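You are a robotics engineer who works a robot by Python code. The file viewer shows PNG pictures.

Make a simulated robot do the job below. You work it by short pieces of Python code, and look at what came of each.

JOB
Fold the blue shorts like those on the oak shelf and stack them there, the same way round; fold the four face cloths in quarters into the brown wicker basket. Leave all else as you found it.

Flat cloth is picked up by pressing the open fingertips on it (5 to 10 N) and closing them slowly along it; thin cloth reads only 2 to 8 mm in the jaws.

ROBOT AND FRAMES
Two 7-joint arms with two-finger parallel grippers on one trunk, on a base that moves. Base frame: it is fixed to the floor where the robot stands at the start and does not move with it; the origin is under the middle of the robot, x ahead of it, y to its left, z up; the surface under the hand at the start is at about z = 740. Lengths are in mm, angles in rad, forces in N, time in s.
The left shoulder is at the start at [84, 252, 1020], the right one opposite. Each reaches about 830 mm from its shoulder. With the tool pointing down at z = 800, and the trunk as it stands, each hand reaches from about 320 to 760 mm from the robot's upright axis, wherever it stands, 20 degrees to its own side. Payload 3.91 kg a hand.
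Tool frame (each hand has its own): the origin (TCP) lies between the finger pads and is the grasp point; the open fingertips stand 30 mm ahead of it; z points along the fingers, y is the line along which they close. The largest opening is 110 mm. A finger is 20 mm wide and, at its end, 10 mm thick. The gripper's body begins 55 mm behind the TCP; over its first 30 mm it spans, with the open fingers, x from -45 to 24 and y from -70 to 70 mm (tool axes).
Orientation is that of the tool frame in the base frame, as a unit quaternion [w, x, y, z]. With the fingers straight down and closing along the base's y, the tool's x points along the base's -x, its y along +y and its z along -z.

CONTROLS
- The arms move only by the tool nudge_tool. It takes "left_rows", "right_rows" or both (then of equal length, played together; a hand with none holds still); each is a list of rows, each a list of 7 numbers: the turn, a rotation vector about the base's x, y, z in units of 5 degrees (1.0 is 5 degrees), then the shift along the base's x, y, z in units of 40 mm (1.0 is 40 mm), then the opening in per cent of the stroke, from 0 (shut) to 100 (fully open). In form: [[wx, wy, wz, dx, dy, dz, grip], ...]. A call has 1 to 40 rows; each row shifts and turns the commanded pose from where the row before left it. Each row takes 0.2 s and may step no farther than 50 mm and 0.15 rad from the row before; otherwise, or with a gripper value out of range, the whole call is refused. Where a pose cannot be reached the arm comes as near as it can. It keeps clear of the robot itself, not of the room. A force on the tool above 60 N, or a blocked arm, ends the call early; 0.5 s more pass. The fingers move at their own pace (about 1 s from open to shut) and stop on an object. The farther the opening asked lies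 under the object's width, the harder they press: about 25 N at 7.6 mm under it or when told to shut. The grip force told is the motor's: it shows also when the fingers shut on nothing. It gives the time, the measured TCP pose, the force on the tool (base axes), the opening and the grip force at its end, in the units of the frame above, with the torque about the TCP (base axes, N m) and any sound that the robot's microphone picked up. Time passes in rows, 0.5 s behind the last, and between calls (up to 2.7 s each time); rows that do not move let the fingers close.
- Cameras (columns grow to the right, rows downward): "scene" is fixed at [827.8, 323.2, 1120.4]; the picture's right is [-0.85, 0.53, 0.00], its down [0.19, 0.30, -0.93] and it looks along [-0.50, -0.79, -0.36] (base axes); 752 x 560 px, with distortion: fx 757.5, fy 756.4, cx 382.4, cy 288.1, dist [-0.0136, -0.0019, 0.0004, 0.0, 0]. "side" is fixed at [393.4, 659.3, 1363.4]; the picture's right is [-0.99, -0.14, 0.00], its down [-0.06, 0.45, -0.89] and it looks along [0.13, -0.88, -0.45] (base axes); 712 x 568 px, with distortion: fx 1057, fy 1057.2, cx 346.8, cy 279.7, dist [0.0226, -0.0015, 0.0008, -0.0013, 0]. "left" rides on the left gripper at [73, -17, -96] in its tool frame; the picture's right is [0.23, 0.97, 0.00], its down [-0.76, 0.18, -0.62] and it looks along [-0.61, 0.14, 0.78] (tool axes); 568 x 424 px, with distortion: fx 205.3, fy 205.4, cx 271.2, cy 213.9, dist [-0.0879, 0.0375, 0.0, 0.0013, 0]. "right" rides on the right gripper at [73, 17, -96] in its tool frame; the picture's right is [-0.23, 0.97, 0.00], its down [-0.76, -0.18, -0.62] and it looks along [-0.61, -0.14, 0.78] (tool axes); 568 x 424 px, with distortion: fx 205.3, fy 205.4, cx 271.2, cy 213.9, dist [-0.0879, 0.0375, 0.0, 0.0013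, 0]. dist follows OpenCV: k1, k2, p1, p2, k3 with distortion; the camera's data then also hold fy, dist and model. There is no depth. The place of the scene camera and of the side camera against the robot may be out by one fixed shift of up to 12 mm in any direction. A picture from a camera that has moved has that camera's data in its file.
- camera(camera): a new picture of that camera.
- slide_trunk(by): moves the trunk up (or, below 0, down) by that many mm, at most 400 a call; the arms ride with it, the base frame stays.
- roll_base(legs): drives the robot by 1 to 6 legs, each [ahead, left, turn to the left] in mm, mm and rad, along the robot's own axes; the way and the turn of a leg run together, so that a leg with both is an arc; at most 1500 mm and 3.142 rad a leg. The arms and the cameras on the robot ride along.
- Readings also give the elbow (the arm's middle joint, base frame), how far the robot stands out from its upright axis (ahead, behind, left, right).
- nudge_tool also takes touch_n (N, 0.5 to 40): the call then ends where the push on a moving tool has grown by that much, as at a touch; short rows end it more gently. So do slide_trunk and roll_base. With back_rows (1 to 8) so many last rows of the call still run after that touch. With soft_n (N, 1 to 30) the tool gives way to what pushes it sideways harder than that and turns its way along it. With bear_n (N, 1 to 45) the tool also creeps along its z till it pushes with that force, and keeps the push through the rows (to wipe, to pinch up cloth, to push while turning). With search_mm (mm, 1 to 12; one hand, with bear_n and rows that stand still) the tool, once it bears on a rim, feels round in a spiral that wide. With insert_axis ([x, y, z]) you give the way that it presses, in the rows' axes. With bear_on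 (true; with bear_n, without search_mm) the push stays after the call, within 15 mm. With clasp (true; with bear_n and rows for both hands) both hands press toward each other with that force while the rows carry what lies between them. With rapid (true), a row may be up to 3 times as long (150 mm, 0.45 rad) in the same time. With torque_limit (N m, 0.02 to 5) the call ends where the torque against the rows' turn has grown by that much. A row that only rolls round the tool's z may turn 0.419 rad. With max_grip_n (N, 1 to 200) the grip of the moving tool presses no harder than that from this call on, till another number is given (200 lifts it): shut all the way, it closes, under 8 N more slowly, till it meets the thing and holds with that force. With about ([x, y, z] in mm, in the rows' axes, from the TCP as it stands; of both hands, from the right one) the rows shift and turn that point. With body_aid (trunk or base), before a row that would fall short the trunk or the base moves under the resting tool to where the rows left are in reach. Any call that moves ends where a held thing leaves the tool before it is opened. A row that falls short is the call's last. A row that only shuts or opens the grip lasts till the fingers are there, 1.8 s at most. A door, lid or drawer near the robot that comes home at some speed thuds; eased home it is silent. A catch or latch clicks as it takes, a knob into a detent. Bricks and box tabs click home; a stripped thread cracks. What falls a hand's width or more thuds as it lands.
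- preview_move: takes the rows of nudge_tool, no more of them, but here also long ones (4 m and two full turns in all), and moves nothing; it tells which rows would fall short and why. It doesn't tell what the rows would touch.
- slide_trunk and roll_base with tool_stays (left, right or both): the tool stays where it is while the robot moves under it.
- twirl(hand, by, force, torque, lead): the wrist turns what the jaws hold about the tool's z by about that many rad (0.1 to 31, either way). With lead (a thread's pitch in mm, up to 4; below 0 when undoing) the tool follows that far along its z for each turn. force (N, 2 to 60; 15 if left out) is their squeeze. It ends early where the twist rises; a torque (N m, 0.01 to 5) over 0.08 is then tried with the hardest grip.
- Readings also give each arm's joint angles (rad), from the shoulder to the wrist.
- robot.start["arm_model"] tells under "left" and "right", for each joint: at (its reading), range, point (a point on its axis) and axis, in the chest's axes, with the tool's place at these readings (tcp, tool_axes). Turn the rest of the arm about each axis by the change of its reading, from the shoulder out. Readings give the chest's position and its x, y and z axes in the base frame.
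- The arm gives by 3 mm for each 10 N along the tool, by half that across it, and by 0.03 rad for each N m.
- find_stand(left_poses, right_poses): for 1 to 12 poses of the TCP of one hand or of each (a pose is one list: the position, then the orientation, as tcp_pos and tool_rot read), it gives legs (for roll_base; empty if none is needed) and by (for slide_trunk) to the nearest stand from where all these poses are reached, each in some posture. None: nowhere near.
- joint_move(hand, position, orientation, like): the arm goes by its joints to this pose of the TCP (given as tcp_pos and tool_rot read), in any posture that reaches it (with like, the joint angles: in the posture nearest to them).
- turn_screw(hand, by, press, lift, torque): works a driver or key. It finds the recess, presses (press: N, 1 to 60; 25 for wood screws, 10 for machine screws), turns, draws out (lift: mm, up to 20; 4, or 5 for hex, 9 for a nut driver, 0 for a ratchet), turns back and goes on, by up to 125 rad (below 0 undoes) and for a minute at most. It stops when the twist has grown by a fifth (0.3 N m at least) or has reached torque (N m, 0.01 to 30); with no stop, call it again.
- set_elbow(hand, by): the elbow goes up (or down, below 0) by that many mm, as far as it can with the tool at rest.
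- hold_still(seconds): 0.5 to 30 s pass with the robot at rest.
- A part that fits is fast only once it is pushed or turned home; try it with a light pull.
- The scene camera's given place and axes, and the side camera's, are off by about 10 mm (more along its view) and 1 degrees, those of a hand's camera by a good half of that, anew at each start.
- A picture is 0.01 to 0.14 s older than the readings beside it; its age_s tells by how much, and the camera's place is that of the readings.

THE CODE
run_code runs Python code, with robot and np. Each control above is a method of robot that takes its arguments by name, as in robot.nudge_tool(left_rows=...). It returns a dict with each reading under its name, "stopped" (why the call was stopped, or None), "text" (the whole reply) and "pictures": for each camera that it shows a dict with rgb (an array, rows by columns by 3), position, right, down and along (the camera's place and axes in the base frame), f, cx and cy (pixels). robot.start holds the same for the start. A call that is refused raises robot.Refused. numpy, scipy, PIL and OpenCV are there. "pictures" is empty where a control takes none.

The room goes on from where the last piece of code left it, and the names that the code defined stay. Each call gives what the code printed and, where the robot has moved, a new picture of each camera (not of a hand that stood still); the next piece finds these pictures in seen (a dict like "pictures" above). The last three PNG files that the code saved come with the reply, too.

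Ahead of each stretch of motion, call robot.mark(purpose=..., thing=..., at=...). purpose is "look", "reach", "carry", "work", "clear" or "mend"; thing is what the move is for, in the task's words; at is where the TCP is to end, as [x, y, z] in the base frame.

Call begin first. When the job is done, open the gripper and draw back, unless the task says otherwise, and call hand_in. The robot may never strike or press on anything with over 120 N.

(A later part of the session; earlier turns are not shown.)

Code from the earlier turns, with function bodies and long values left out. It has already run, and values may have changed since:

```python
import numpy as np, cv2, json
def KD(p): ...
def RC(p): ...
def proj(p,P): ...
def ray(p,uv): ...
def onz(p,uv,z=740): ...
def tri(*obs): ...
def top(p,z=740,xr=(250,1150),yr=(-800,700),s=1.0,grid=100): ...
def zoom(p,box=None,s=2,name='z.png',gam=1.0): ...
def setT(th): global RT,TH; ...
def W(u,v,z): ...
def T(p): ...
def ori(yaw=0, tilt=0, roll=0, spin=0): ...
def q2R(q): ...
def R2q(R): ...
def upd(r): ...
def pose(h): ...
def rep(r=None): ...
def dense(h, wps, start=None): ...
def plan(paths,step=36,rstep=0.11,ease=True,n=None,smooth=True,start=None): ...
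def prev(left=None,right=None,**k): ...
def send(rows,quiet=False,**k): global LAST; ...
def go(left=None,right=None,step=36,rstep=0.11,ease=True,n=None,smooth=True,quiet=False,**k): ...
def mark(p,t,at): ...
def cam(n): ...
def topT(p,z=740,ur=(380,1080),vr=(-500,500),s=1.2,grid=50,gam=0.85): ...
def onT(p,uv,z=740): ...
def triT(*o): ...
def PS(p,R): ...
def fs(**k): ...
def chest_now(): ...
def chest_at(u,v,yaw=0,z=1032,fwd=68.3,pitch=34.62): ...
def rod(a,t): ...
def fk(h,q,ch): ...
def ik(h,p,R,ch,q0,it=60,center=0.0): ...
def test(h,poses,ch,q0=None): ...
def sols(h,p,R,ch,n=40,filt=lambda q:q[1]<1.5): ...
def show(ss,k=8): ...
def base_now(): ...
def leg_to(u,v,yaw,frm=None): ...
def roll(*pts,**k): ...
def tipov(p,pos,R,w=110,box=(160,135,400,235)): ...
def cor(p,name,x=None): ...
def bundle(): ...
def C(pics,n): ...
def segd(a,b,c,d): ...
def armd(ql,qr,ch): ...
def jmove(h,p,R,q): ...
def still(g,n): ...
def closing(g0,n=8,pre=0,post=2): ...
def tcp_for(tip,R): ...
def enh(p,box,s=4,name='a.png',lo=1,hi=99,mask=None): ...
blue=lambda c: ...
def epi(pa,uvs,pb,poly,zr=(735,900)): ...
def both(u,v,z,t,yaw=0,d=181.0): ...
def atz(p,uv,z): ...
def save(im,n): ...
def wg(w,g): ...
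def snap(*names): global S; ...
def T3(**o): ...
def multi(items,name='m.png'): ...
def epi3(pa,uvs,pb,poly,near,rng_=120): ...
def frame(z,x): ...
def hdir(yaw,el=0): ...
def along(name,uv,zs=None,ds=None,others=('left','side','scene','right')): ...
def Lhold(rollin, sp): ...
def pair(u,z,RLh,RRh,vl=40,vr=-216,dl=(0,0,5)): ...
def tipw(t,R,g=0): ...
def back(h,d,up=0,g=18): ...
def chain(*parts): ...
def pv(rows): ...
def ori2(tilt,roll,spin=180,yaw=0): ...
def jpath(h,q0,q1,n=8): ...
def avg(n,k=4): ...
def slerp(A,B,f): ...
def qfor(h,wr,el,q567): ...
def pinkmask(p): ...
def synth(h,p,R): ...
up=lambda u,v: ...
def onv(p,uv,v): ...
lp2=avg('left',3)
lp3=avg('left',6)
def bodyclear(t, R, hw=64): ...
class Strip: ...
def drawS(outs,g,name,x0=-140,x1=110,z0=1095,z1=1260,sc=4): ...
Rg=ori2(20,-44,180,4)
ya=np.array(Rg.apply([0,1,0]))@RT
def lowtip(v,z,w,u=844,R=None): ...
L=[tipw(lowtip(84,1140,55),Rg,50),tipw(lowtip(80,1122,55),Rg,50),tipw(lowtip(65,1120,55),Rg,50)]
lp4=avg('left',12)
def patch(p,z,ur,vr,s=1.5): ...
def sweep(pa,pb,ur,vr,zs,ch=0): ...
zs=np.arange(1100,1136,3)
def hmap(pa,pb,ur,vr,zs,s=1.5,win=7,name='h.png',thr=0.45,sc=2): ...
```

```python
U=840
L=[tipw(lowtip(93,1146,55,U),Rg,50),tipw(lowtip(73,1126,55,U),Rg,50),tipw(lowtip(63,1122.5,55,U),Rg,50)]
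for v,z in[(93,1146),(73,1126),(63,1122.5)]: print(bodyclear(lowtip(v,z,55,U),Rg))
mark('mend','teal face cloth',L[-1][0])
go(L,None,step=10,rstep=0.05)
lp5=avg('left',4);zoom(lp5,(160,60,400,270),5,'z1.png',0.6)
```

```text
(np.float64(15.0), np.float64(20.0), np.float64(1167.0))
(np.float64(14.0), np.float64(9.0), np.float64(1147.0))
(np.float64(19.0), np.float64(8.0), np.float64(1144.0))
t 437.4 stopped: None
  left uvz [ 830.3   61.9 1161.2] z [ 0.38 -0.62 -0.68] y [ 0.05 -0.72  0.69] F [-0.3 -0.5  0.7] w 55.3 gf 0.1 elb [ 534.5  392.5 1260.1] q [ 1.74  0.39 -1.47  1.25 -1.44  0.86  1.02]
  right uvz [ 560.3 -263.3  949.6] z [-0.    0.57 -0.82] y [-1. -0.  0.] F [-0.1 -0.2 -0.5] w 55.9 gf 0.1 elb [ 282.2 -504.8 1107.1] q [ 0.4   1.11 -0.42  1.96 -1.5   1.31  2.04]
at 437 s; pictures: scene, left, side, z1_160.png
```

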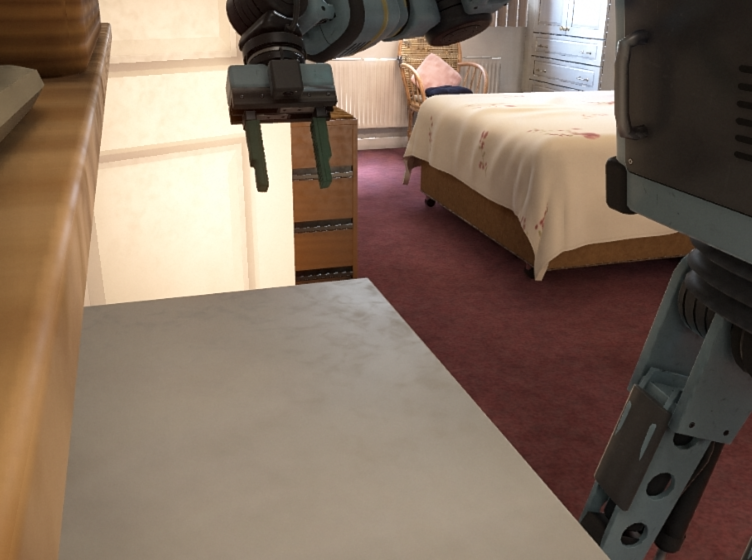

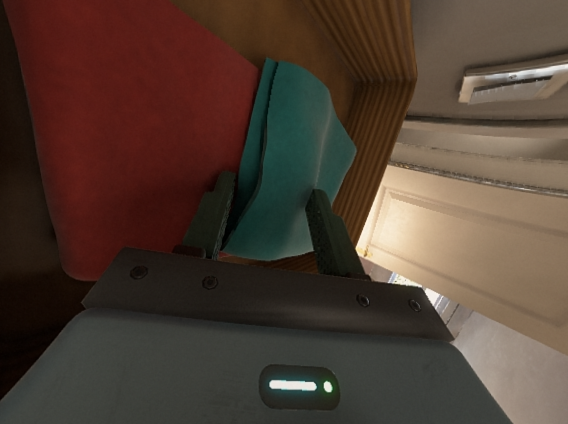

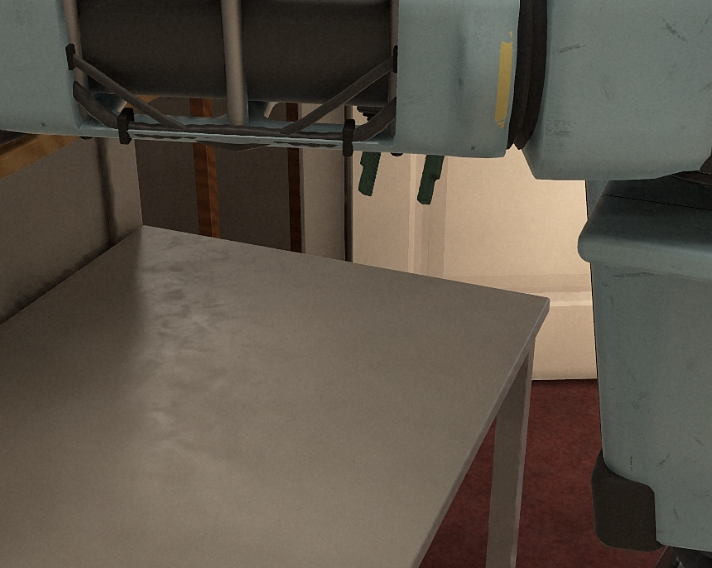

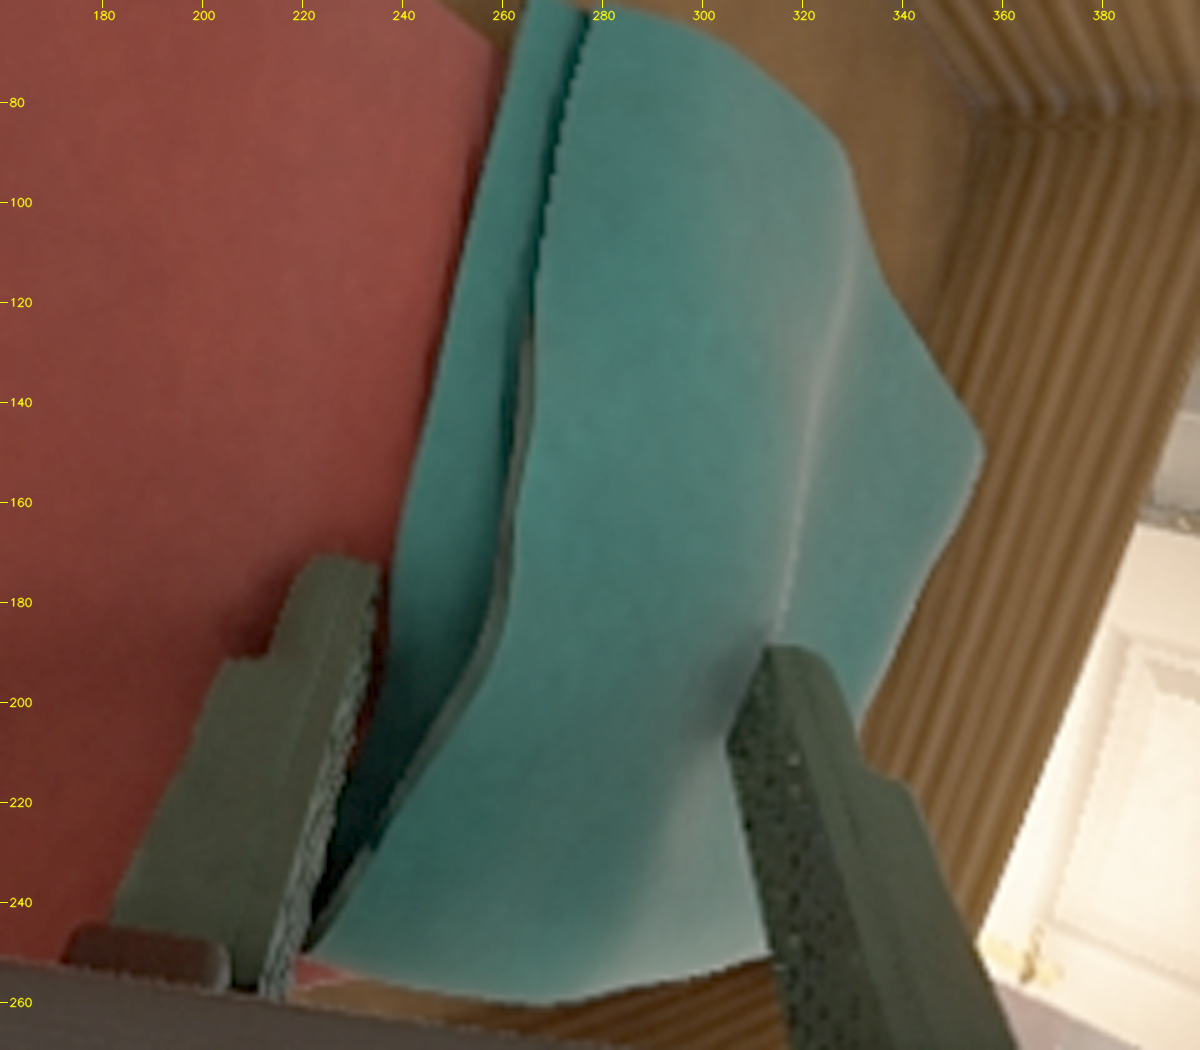

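```python
print(epi3(lp3,[(232,110),(228,123),(225,135),(222,146)],lp5,[(257,90),(250,120),(245,140),(240,160),(237.5,178),(236,195),(231,212),(225,228)],(860,68,1128),60))
print(epi3(lp3,[(234,125),(230,138),(222,150),(214,165)],lp5,[(266,120),(265,140),(261,170),(258,188),(248,208),(235,228),(222,250)],(840,68,1145),60))
enh(lp5,(200,140,290,260),8,'z3.png')
```

```text
(232, 110) [ 890.1   66.4 1126.1] 0.1
(228, 123) [ 872.4   67.6 1126.7] 0.2
(225, 135) [ 856.9   67.7 1126.6] 0.1
(222, 146) [ 841.6   69.3 1130.3] 0.0
[[ 890.1   66.4 1126.1]
 [ 872.4   67.6 1126.7]
 [ 856.9   67.7 1126.6]
 [ 841.6   69.3 1130.3]]
(234, 125) [ 867.3   64.6 1142. ] 0.1
(230, 138) [ 849.3   67.3 1147.1] 0.1
(222, 150) [ 832.3   73.8 1149.4] 0.2
(214, 165) [ 814.3   77.3 1144.1] 0.2
[[ 867.3   64.6 1142. ]
 [ 849.3   67.3 1147.1]
 [ 832.3   73.8 1149.4]
 [ 814.3   77.3 1144.1]]
at 437 s; pictures: z3_161.png
```

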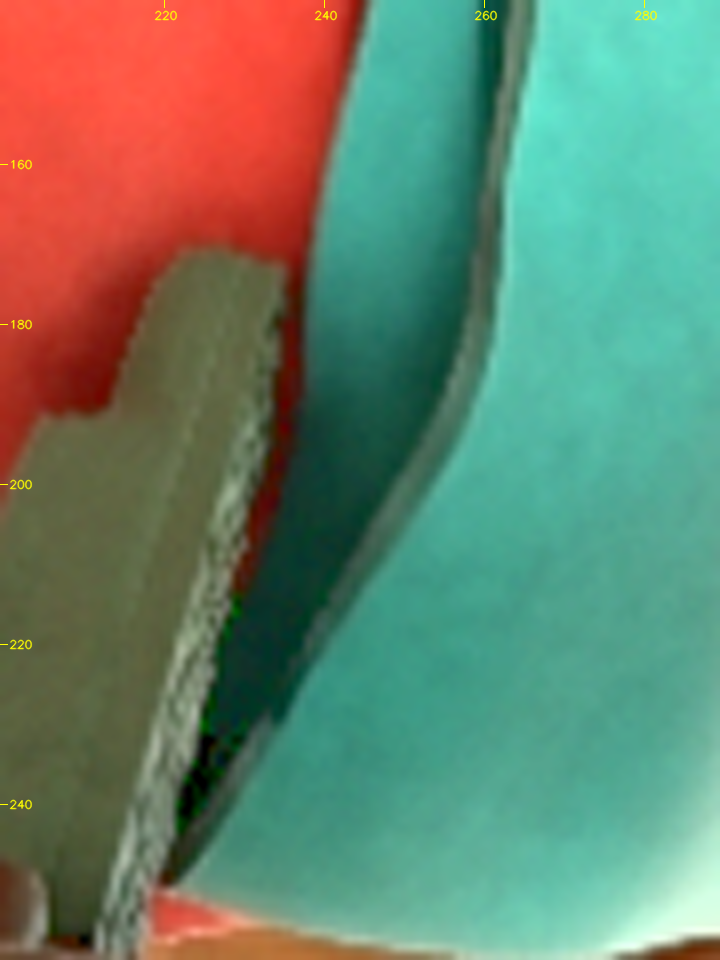

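```python
seq=[(59,1121,55,50),(57.5,1127,46,41),(56,1133,37,32),(54.5,1139,27,22),(53,1144,17,11),(52,1148,6,0),(52,1148,6,0),(52,1148,6,0)]
p,R=pose('left');rows=[]
for v,z,w,g in seq:
    q=tcp_for(W(*lowtip(v,z,w,U)),Rg);rows.append([0,0,0,*((q-p)/40),g]);p=q
send({'left_rows':rows})
lp6=avg('left',3);zoom(lp6,(160,60,400,270),5,'z1.png',0.6)
```

```text
t 439.7 stopped: None
  left uvz [ 828.    69.1 1170.6] z [ 0.39 -0.62 -0.68] y [ 0.05 -0.72  0.69] F [-0.2 -1.3  0.2] w 12.9 gf 22.1 elb [ 532.8  399.2 1264.1] q [ 1.75  0.41 -1.46  1.28 -1.44  0.87  1.03]
  right uvz [ 560.4 -263.4  949.6] z [-0.    0.57 -0.82] y [-1. -0.  0.] F [-0.4 -0.4 -0.4] w 55.9 gf 0.0 elb [ 282.2 -504.8 1107.1] q [ 0.4   1.11 -0.42  1.96 -1.5   1.31  2.04]
at 440 s; pictures: scene, left, side, z1_162.png
```

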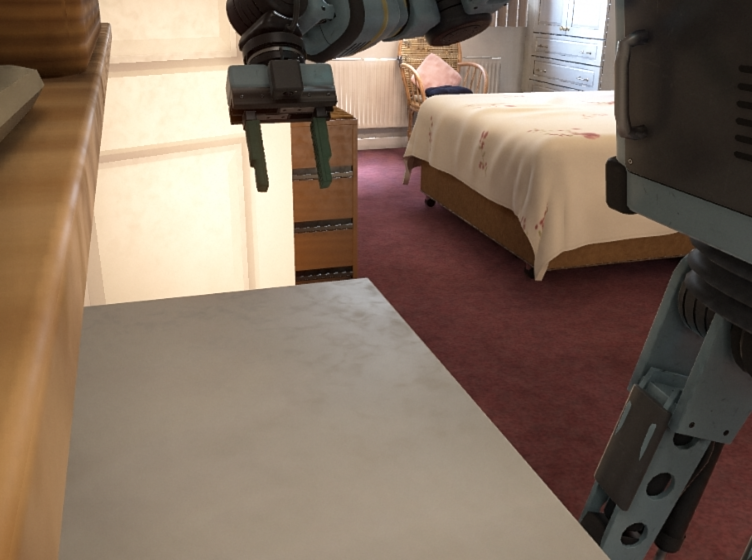

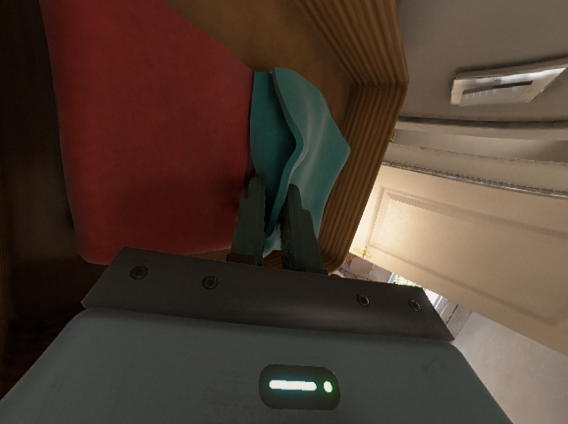

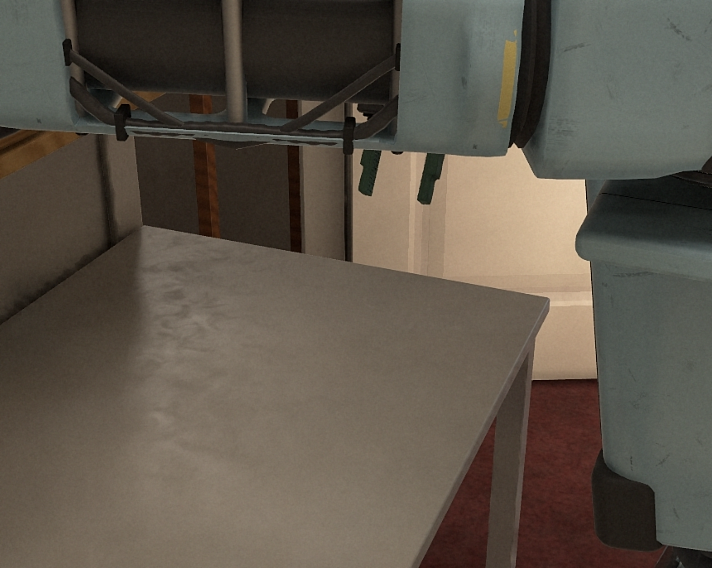

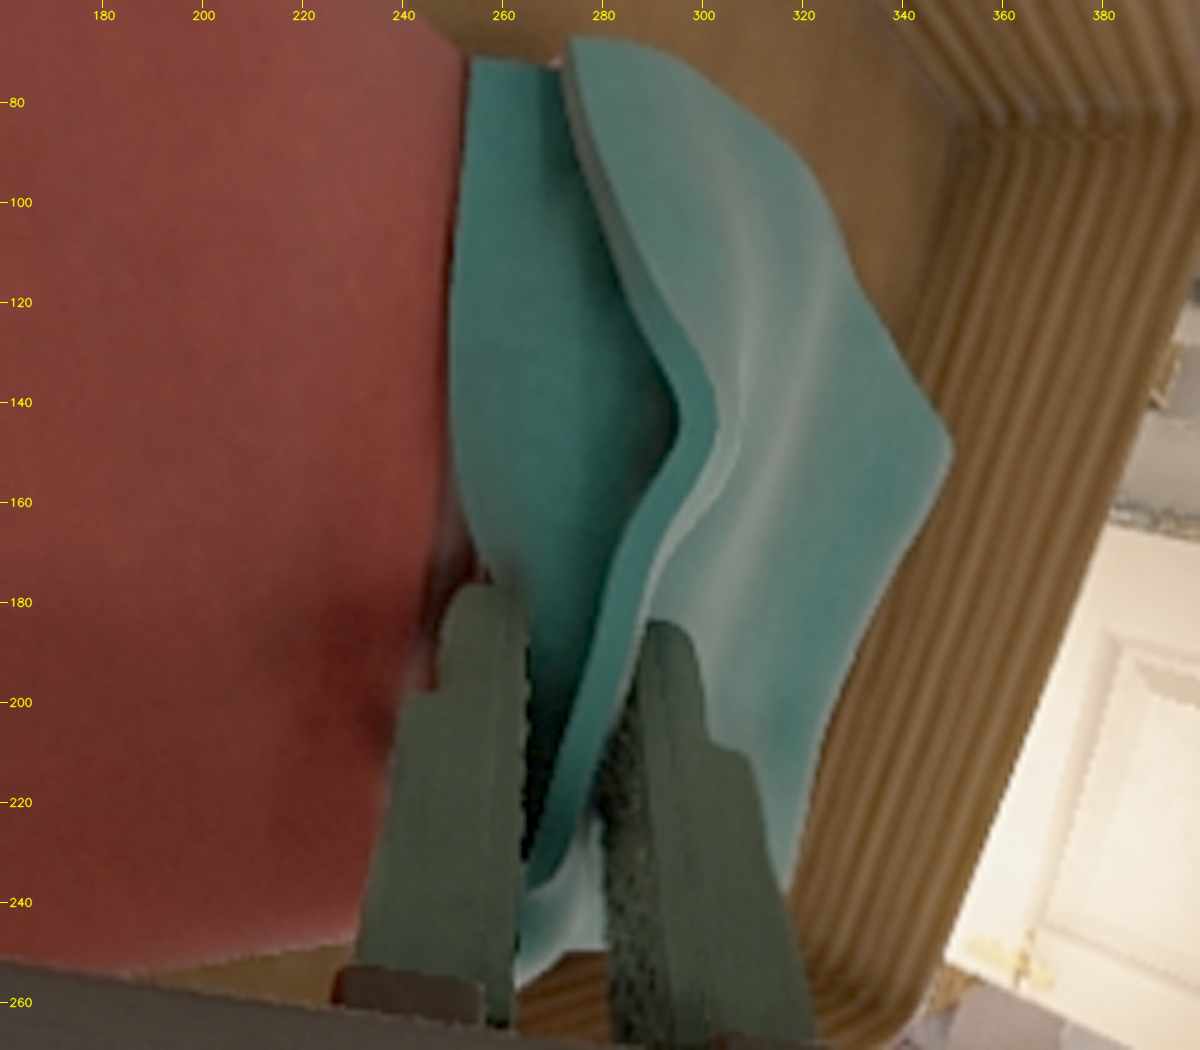

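```python
L=[tipw((840,44,1176),Rg)]
go(L,None,step=8,rstep=0.05)
lp7=avg('left',4);zoom(lp7,(160,60,400,270),5,'z1.png',0.55)
```

```text
t 440.9 stopped: None
  left uvz [ 827.8   62.3 1196. ] z [ 0.39 -0.62 -0.68] y [ 0.05 -0.72  0.69] F [-0.  -0.7 -0.3] w 12.8 gf 22.3 elb [ 534.7  391.7 1277.1] q [ 1.78  0.39 -1.45  1.25 -1.42  0.92  1.04]
  right uvz [ 560.4 -263.4  949.6] z [-0.    0.57 -0.82] y [-1. -0.  0.] F [-0.5 -0.3 -0.3] w 55.9 gf 0.0 elb [ 282.2 -504.8 1107.1] q [ 0.4   1.11 -0.42  1.96 -1.5   1.31  2.04]
at 441 s; pictures: scene, left, side, z1_163.png
```

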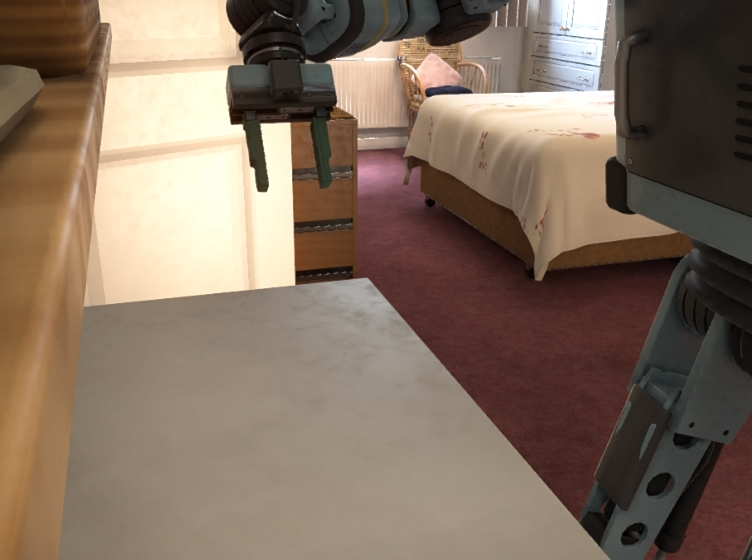

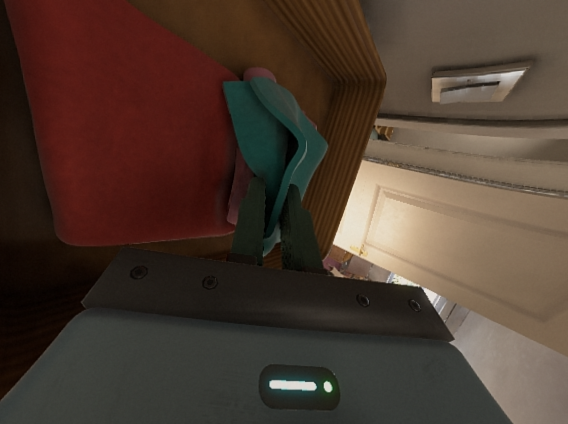

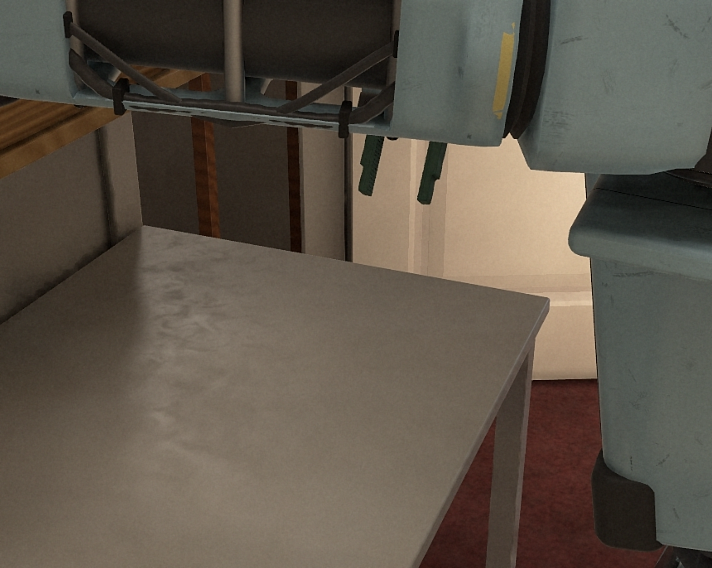

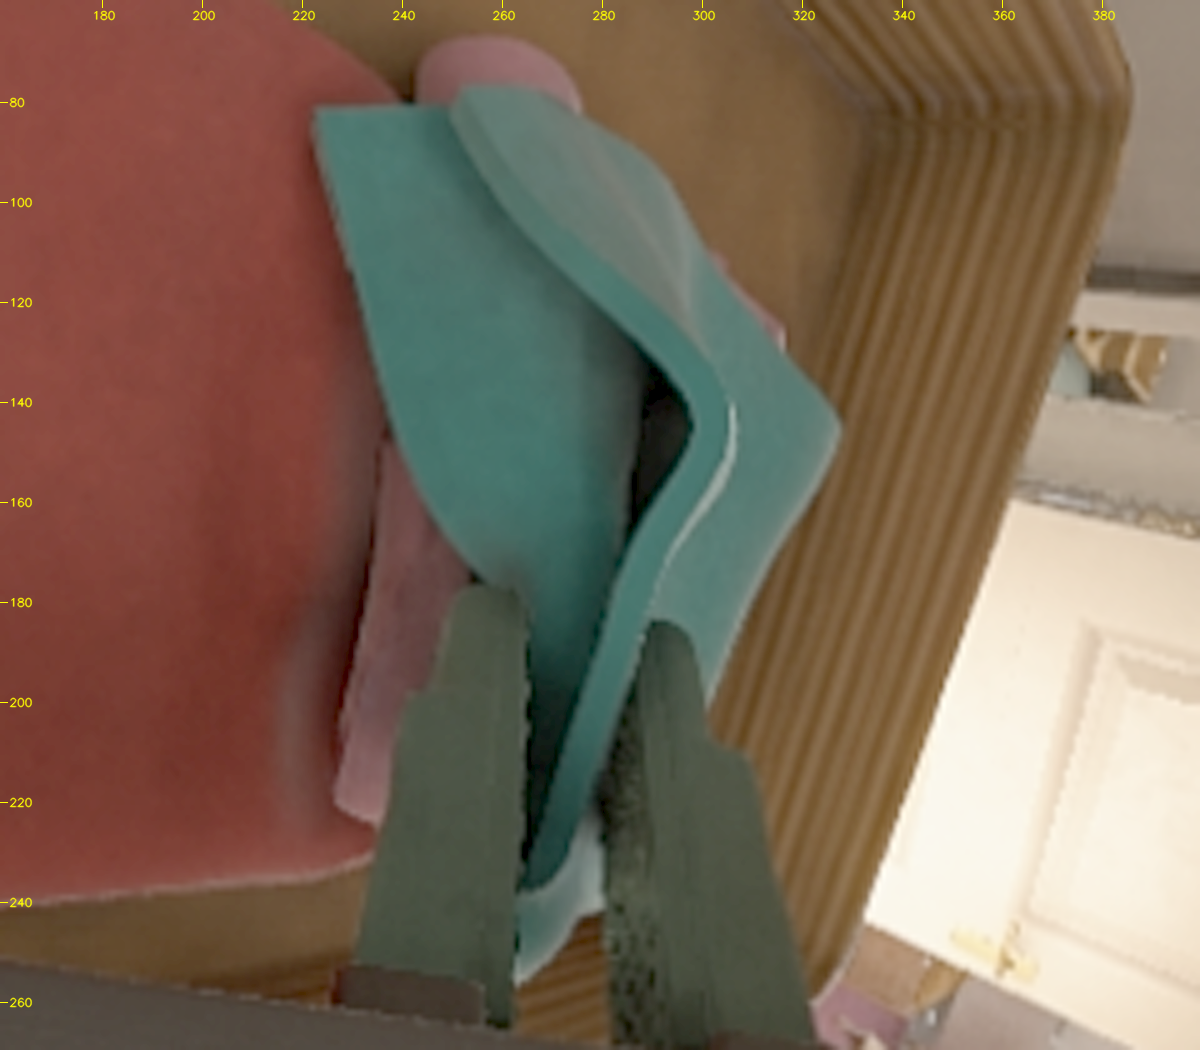

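```python
def projT(p,X):
    X=np.array([W(*x) for x in X],float)-np.array(p['position'])
    x=X@np.array(p['right'])/(X@np.array(p['along']));y=X@np.array(p['down'])/(X@np.array(p['along']))
    k1,k2,p1,p2,k3=p.get('dist',[0]*5);r2=x*x+y*y;f=1+k1*r2+k2*r2*r2
    return np.c_[p['f']*(x*f+2*p1*x*y+p2*(r2+2*x*x))+p['cx'],p.get('fy',p['f'])*(y*f+p1*(r2+2*y*y)+2*p2*x*y)+p['cy']].round(1)
print(projT(lp7,[(925,31,1140),(888,37,1142),(849,39,1142),(813,45,1142),(800,46,1140)]))
enh(lp7,(210,130,310,270),7,'z3.png')
```

```text
[[277.3  77. ]
 [262.9 121.8]
 [250.  169.2]
 [235.5 210.2]
 [230.1 223.6]]
at 441 s; pictures: z3_164.png
```

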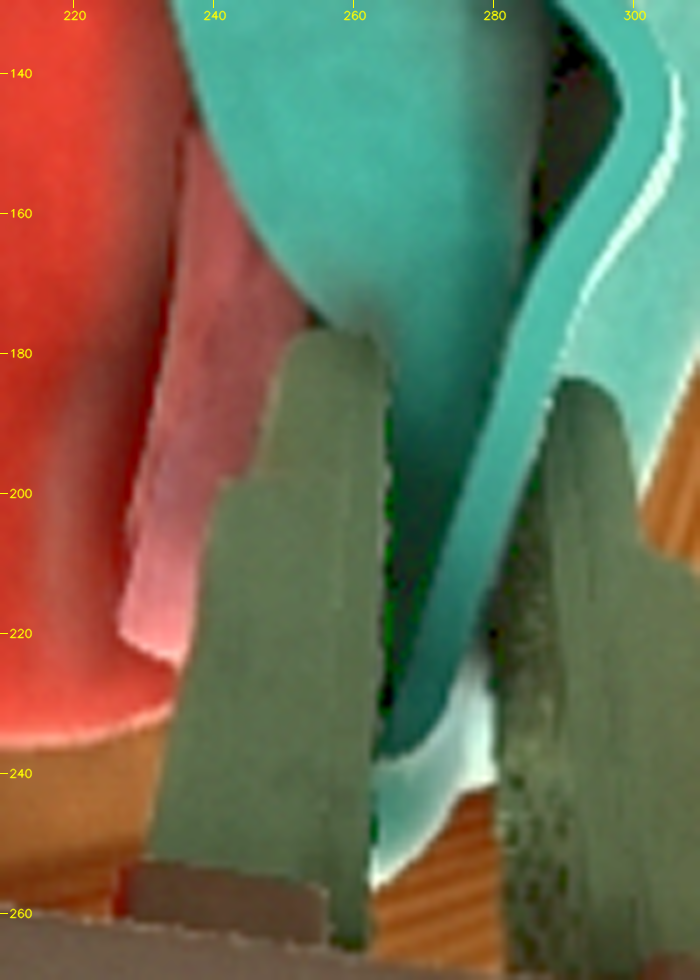

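```python
L=[tipw((843,28,1198),Rg),tipw((846,5,1218),ori2(22,-42,180,4))]
go(L,None,step=10,rstep=0.05)
lp8=avg('left',4);zoom(lp8,(130,60,370,270),5,'z1.png',0.55)
```

```text
t 442.8 stopped: None
  left uvz [ 834.2   23.5 1238.5] z [ 0.41 -0.6  -0.69] y [ 0.05 -0.74  0.67] F [-0.4 -0.9 -0.1] w 12.8 gf 22.5 elb [ 541.7  349.8 1304. ] q [ 1.87  0.26 -1.44  1.13 -1.44  0.96  1.08]
  right uvz [ 560.3 -263.3  949.5] z [-0.    0.57 -0.82] y [-1. -0.  0.] F [-0.5 -0.6 -0.4] w 55.9 gf 0.0 elb [ 282.2 -504.8 1107.1] q [ 0.4   1.11 -0.42  1.96 -1.5   1.31  2.04]
at 443 s; pictures: scene, left, side, z1_165.png
```

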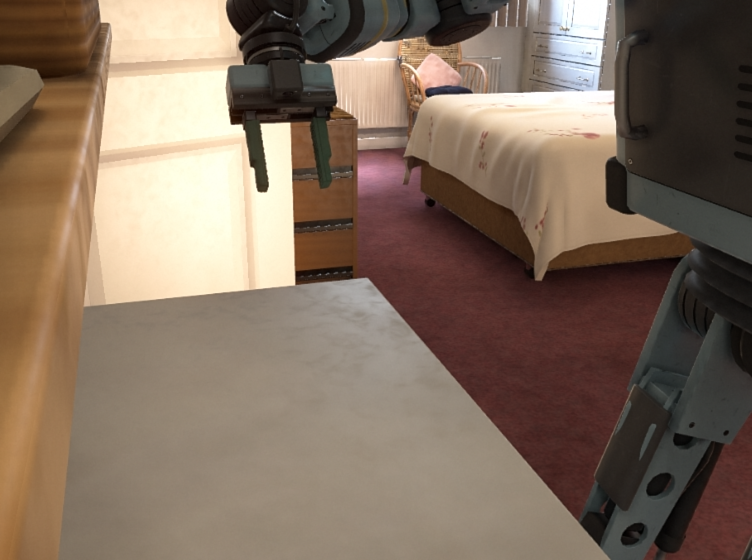

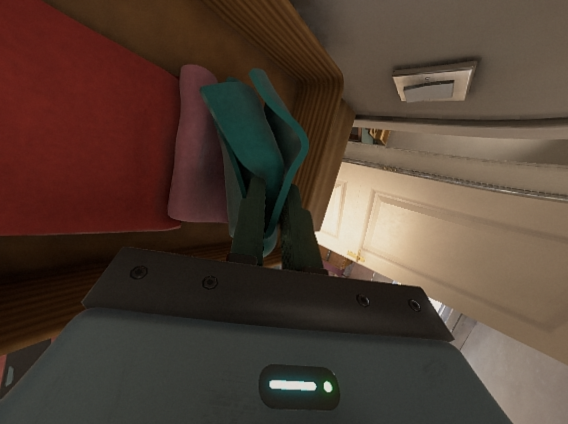

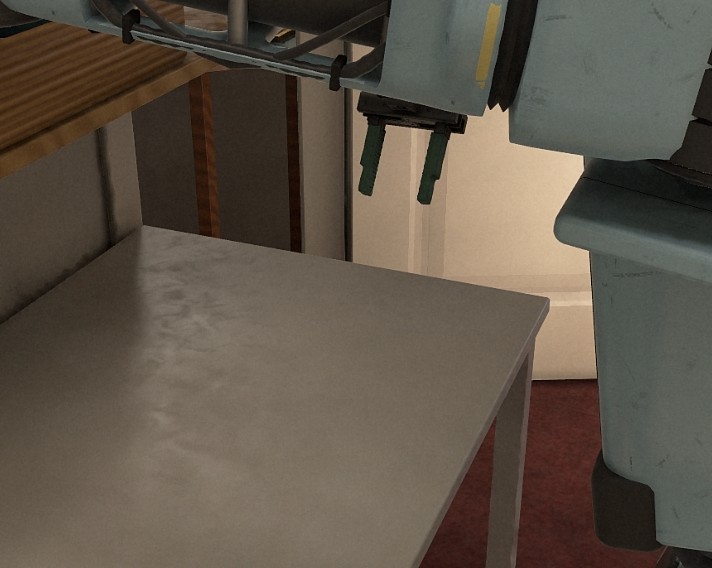

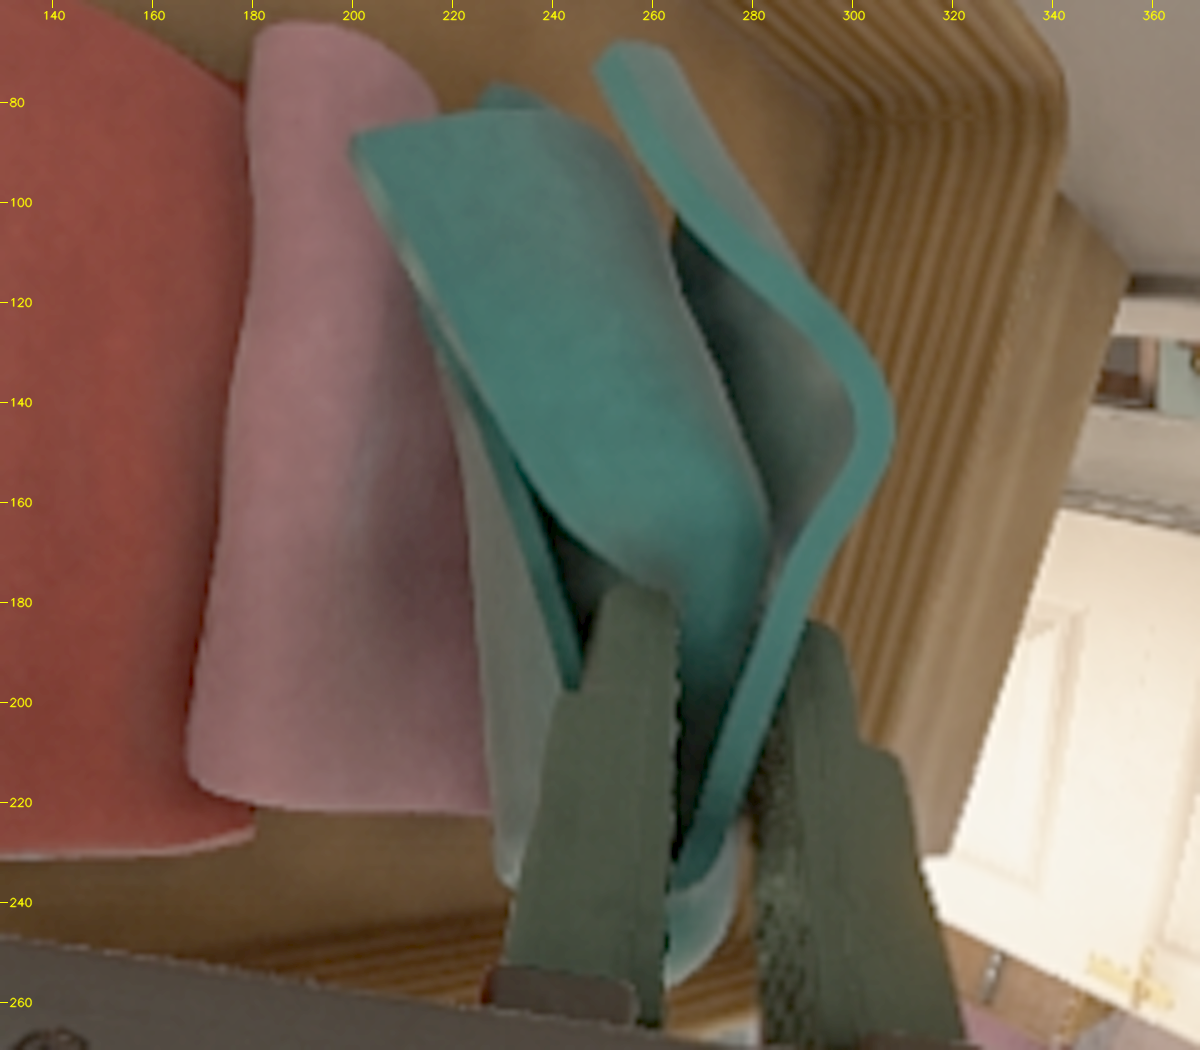

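```python
Ra=ori2(22,-42,180,4);Rb=ori2(20,-50,180,4)
L=[tipw((848,-25,1250),Ra),tipw((848,-56,1256),Ra)]
L2=[tipw((846,-52,1234),Ra),tipw((844,-26,1200),ori2(21,-46,180,4)),tipw((842,5,1174),Rb),tipw((841,30,1159),Rb)]
print(bodyclear((841,30,1159),Rb))
r=prev(L+L2,None,step=14)
if 'fall short' not in r['text']:
    go(L,None,step=14,rstep=0.05)
    lp9=avg('left',4);zoom(lp9,(100,50,340,270),5,'z1.png',0.55)
```

```text
(np.float64(29.0), np.float64(10.0), np.float64(1151.0))
17 rows: every row is in reach
t 444.7 stopped: None
  left uvz [ 835.1  -38.4 1276.4] z [ 0.42 -0.59 -0.69] y [ 0.05 -0.74  0.67] F [-0.1 -1.3 -0.2] w 12.8 gf 22.7 elb [ 541.7  283.9 1329.2] q [ 1.94  0.06 -1.43  0.92 -1.43  1.01  1.09]
  right uvz [ 560.4 -263.5  949.5] z [-0.    0.57 -0.82] y [-1. -0.  0.] F [-0.3 -0.5 -0.7] w 55.9 gf 0.1 elb [ 282.2 -504.8 1107.1] q [ 0.4   1.11 -0.42  1.96 -1.5   1.31  2.04]
at 446 s; pictures: scene, left, side, z1_166.png
```

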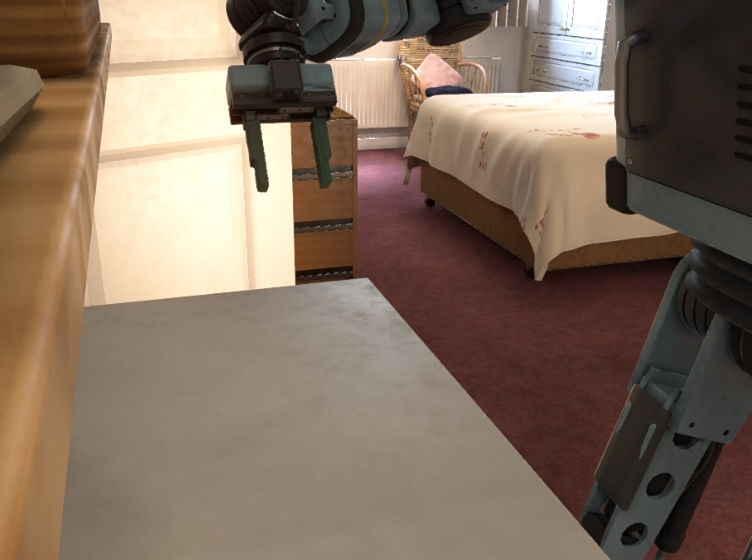

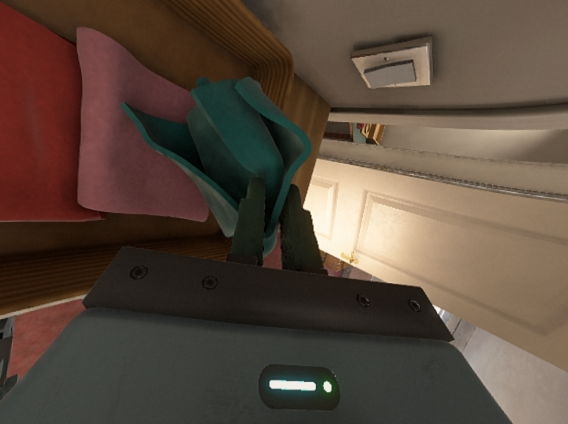

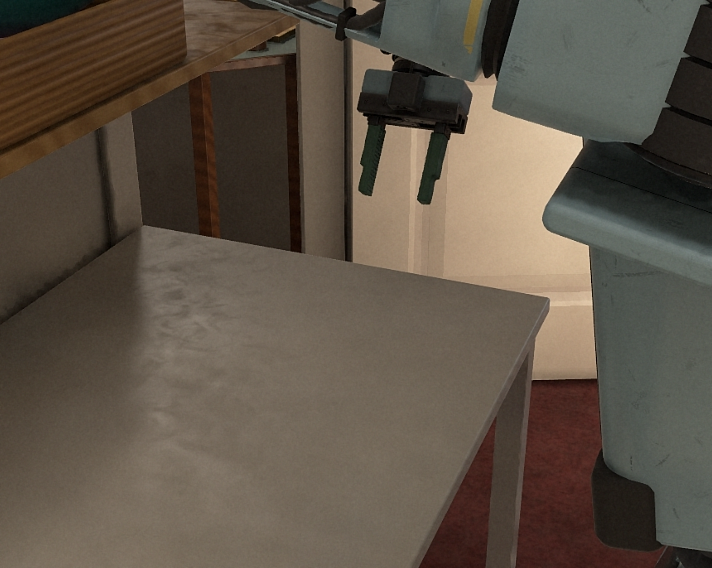

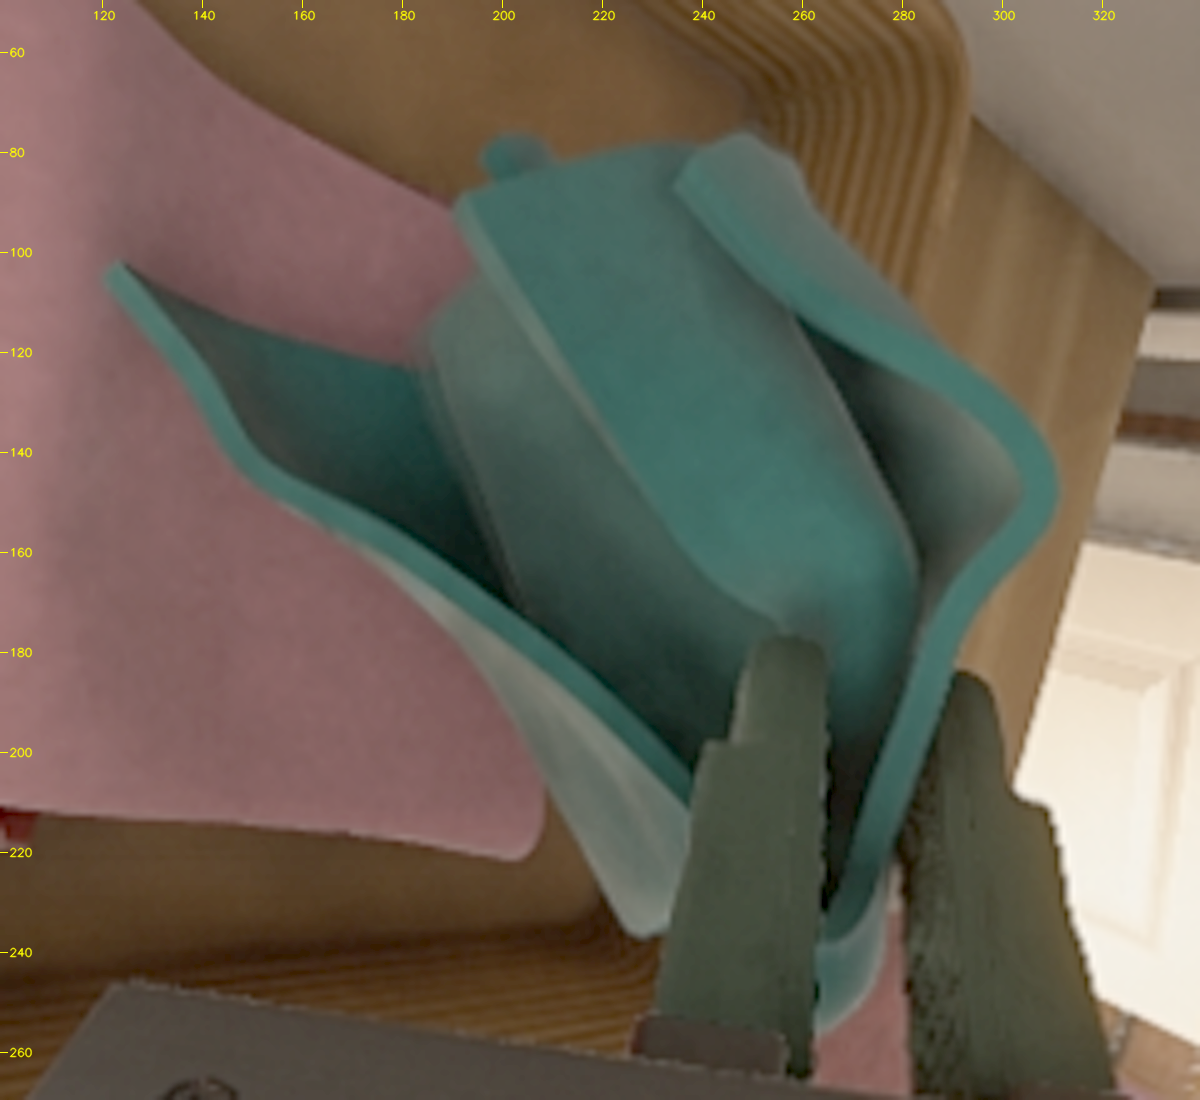

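```python
def rayT(p,uv):
    a_=onT(p,[uv],1000)[0];c=T(p['position']);d_=a_-c;return c,d_/np.linalg.norm(d_)
print(T(lp9['position']))
for nm,uv in [('bottom near corner',(228,237)),('bottom far corner',(122,103)),('edge mid',(150,143)),('edge',(200,172)),('edge2',(238,208)),('far edge join',(185,122)),('lowtop far corner',(200,80)),('inner corner',(191,90)),('outer corner',(236,86))]:
    c,d_=rayT(lp9,uv);print(nm,[ (c+d_*t).round().tolist() for t in(130,150,170,190,210)])
sp=avg('side',4);zoom(sp,(0,0,200,70),6,'z2.png',0.5)
print(epi3(lp8,[(180,100),(176,150),(168,205)],lp9,[(78,30),(80,70),(81,120),(78,170),(78,205)],(860,40,1125),60))
H,Q=hmap(lp8,lp9,(765,945),(-115,175),np.arange(1104,1170,1.5))
```

```text
[ 862.3   59.1 1351.5]
bottom near corner [[816.0, -20.0, 1259.0], [809.0, -32.0, 1245.0], [802.0, -44.0, 1231.0], [795.0, -56.0, 1216.0], [788.0, -69.0, 1202.0]]
bottom far corner [[876.0, 34.0, 1225.0], [879.0, 30.0, 1205.0], [881.0, 26.0, 1186.0], [883.0, 22.0, 1166.0], [885.0, 18.0, 1147.0]]
edge mid [[861.0, 20.0, 1227.0], [861.0, 14.0, 1208.0], [861.0, 8.0, 1189.0], [860.0, 2.0, 1170.0], [860.0, -4.0, 1151.0]]
edge [[851.0, -5.0, 1239.0], [849.0, -15.0, 1222.0], [848.0, -25.0, 1205.0], [846.0, -35.0, 1187.0], [844.0, -45.0, 1170.0]]
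edge2 [[834.0, -25.0, 1257.0], [830.0, -38.0, 1242.0], [826.0, -51.0, 1227.0], [822.0, -64.0, 1213.0], [817.0, -77.0, 1198.0]]
far edge join [[876.0, 6.0, 1234.0], [879.0, -2.0, 1216.0], [881.0, -10.0, 1197.0], [883.0, -18.0, 1179.0], [885.0, -27.0, 1161.0]]
lowtop far corner [[899.0, 5.0, 1239.0], [904.0, -4.0, 1222.0], [910.0, -12.0, 1205.0], [915.0, -21.0, 1187.0], [921.0, -29.0, 1170.0]]
inner corner [[893.0, 7.0, 1236.0], [897.0, -1.0, 1219.0], [902.0, -9.0, 1201.0], [907.0, -17.0, 1183.0], [911.0, -25.0, 1165.0]]
outer corner [[901.0, -11.0, 1249.0], [907.0, -22.0, 1234.0], [914.0, -33.0, 1218.0], [920.0, -43.0, 1202.0], [926.0, -54.0, 1186.0]]
(180, 100) [ 899.9   40.1 1119.9] 0.4
(176, 150) [ 857.6   39.7 1126.8] 0.4
(168, 205) [ 806.8   39.6 1126.5] 0.1
[[ 899.9   40.1 1119.9]
 [ 857.6   39.7 1126.8]
 [ 806.8   39.6 1126.5]]
at 446 s; pictures: z2_167.png, h_168.png
```

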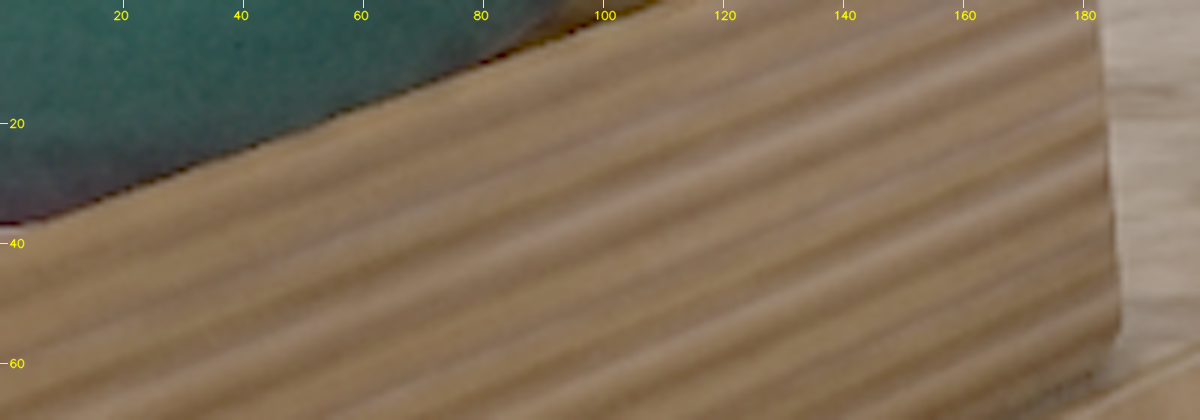

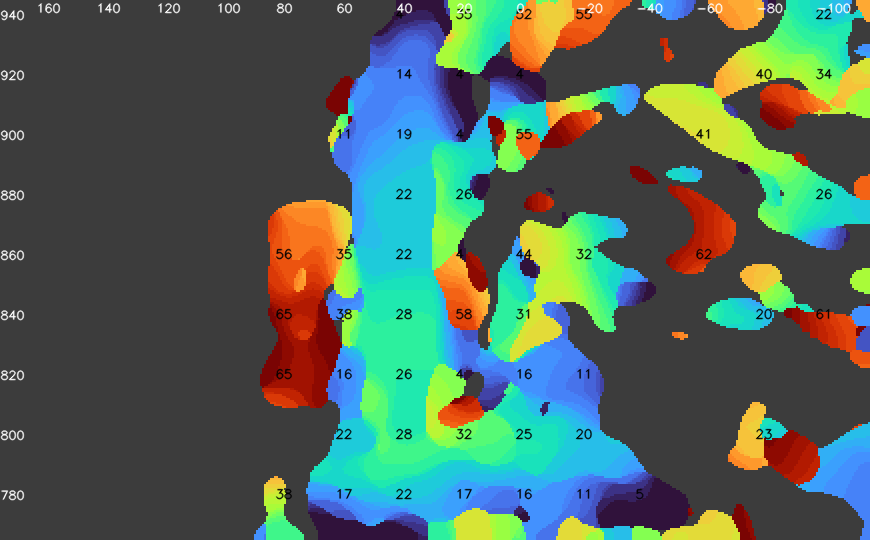

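```python
L=[tipw((866,-58,1246),Ra),tipw((870,-46,1222),Ra),tipw((870,-28,1200),ori2(22,-46,180,4))]
r=prev(L,None,step=12)
if 'fall short' not in r['text']:
    go(L,None,step=12,rstep=0.05)
    lp10=avg('left',4);zoom(lp10,(100,50,340,270),5,'z1.png',0.55)
```

```text
8 rows: every row is in reach
t 448.0 stopped: None
  left uvz [ 857.2   -8.  1220.4] z [ 0.41 -0.64 -0.65] y [ 0.05 -0.69  0.72] F [-0.2 -1.4  0. ] w 12.8 gf 22.4 elb [ 547.6  311.1 1286.9] q [ 1.81  0.14 -1.41  0.95 -1.42  0.91  0.99]
  right uvz [ 560.3 -263.3  949.6] z [-0.    0.57 -0.82] y [-1. -0.  0.] F [-0.3 -0.1 -0.5] w 55.9 gf 0.0 elb [ 282.2 -504.8 1107.1] q [ 0.4   1.11 -0.42  1.96 -1.5   1.31  2.04]
at 448 s; pictures: scene, left, side, z1_169.png
```

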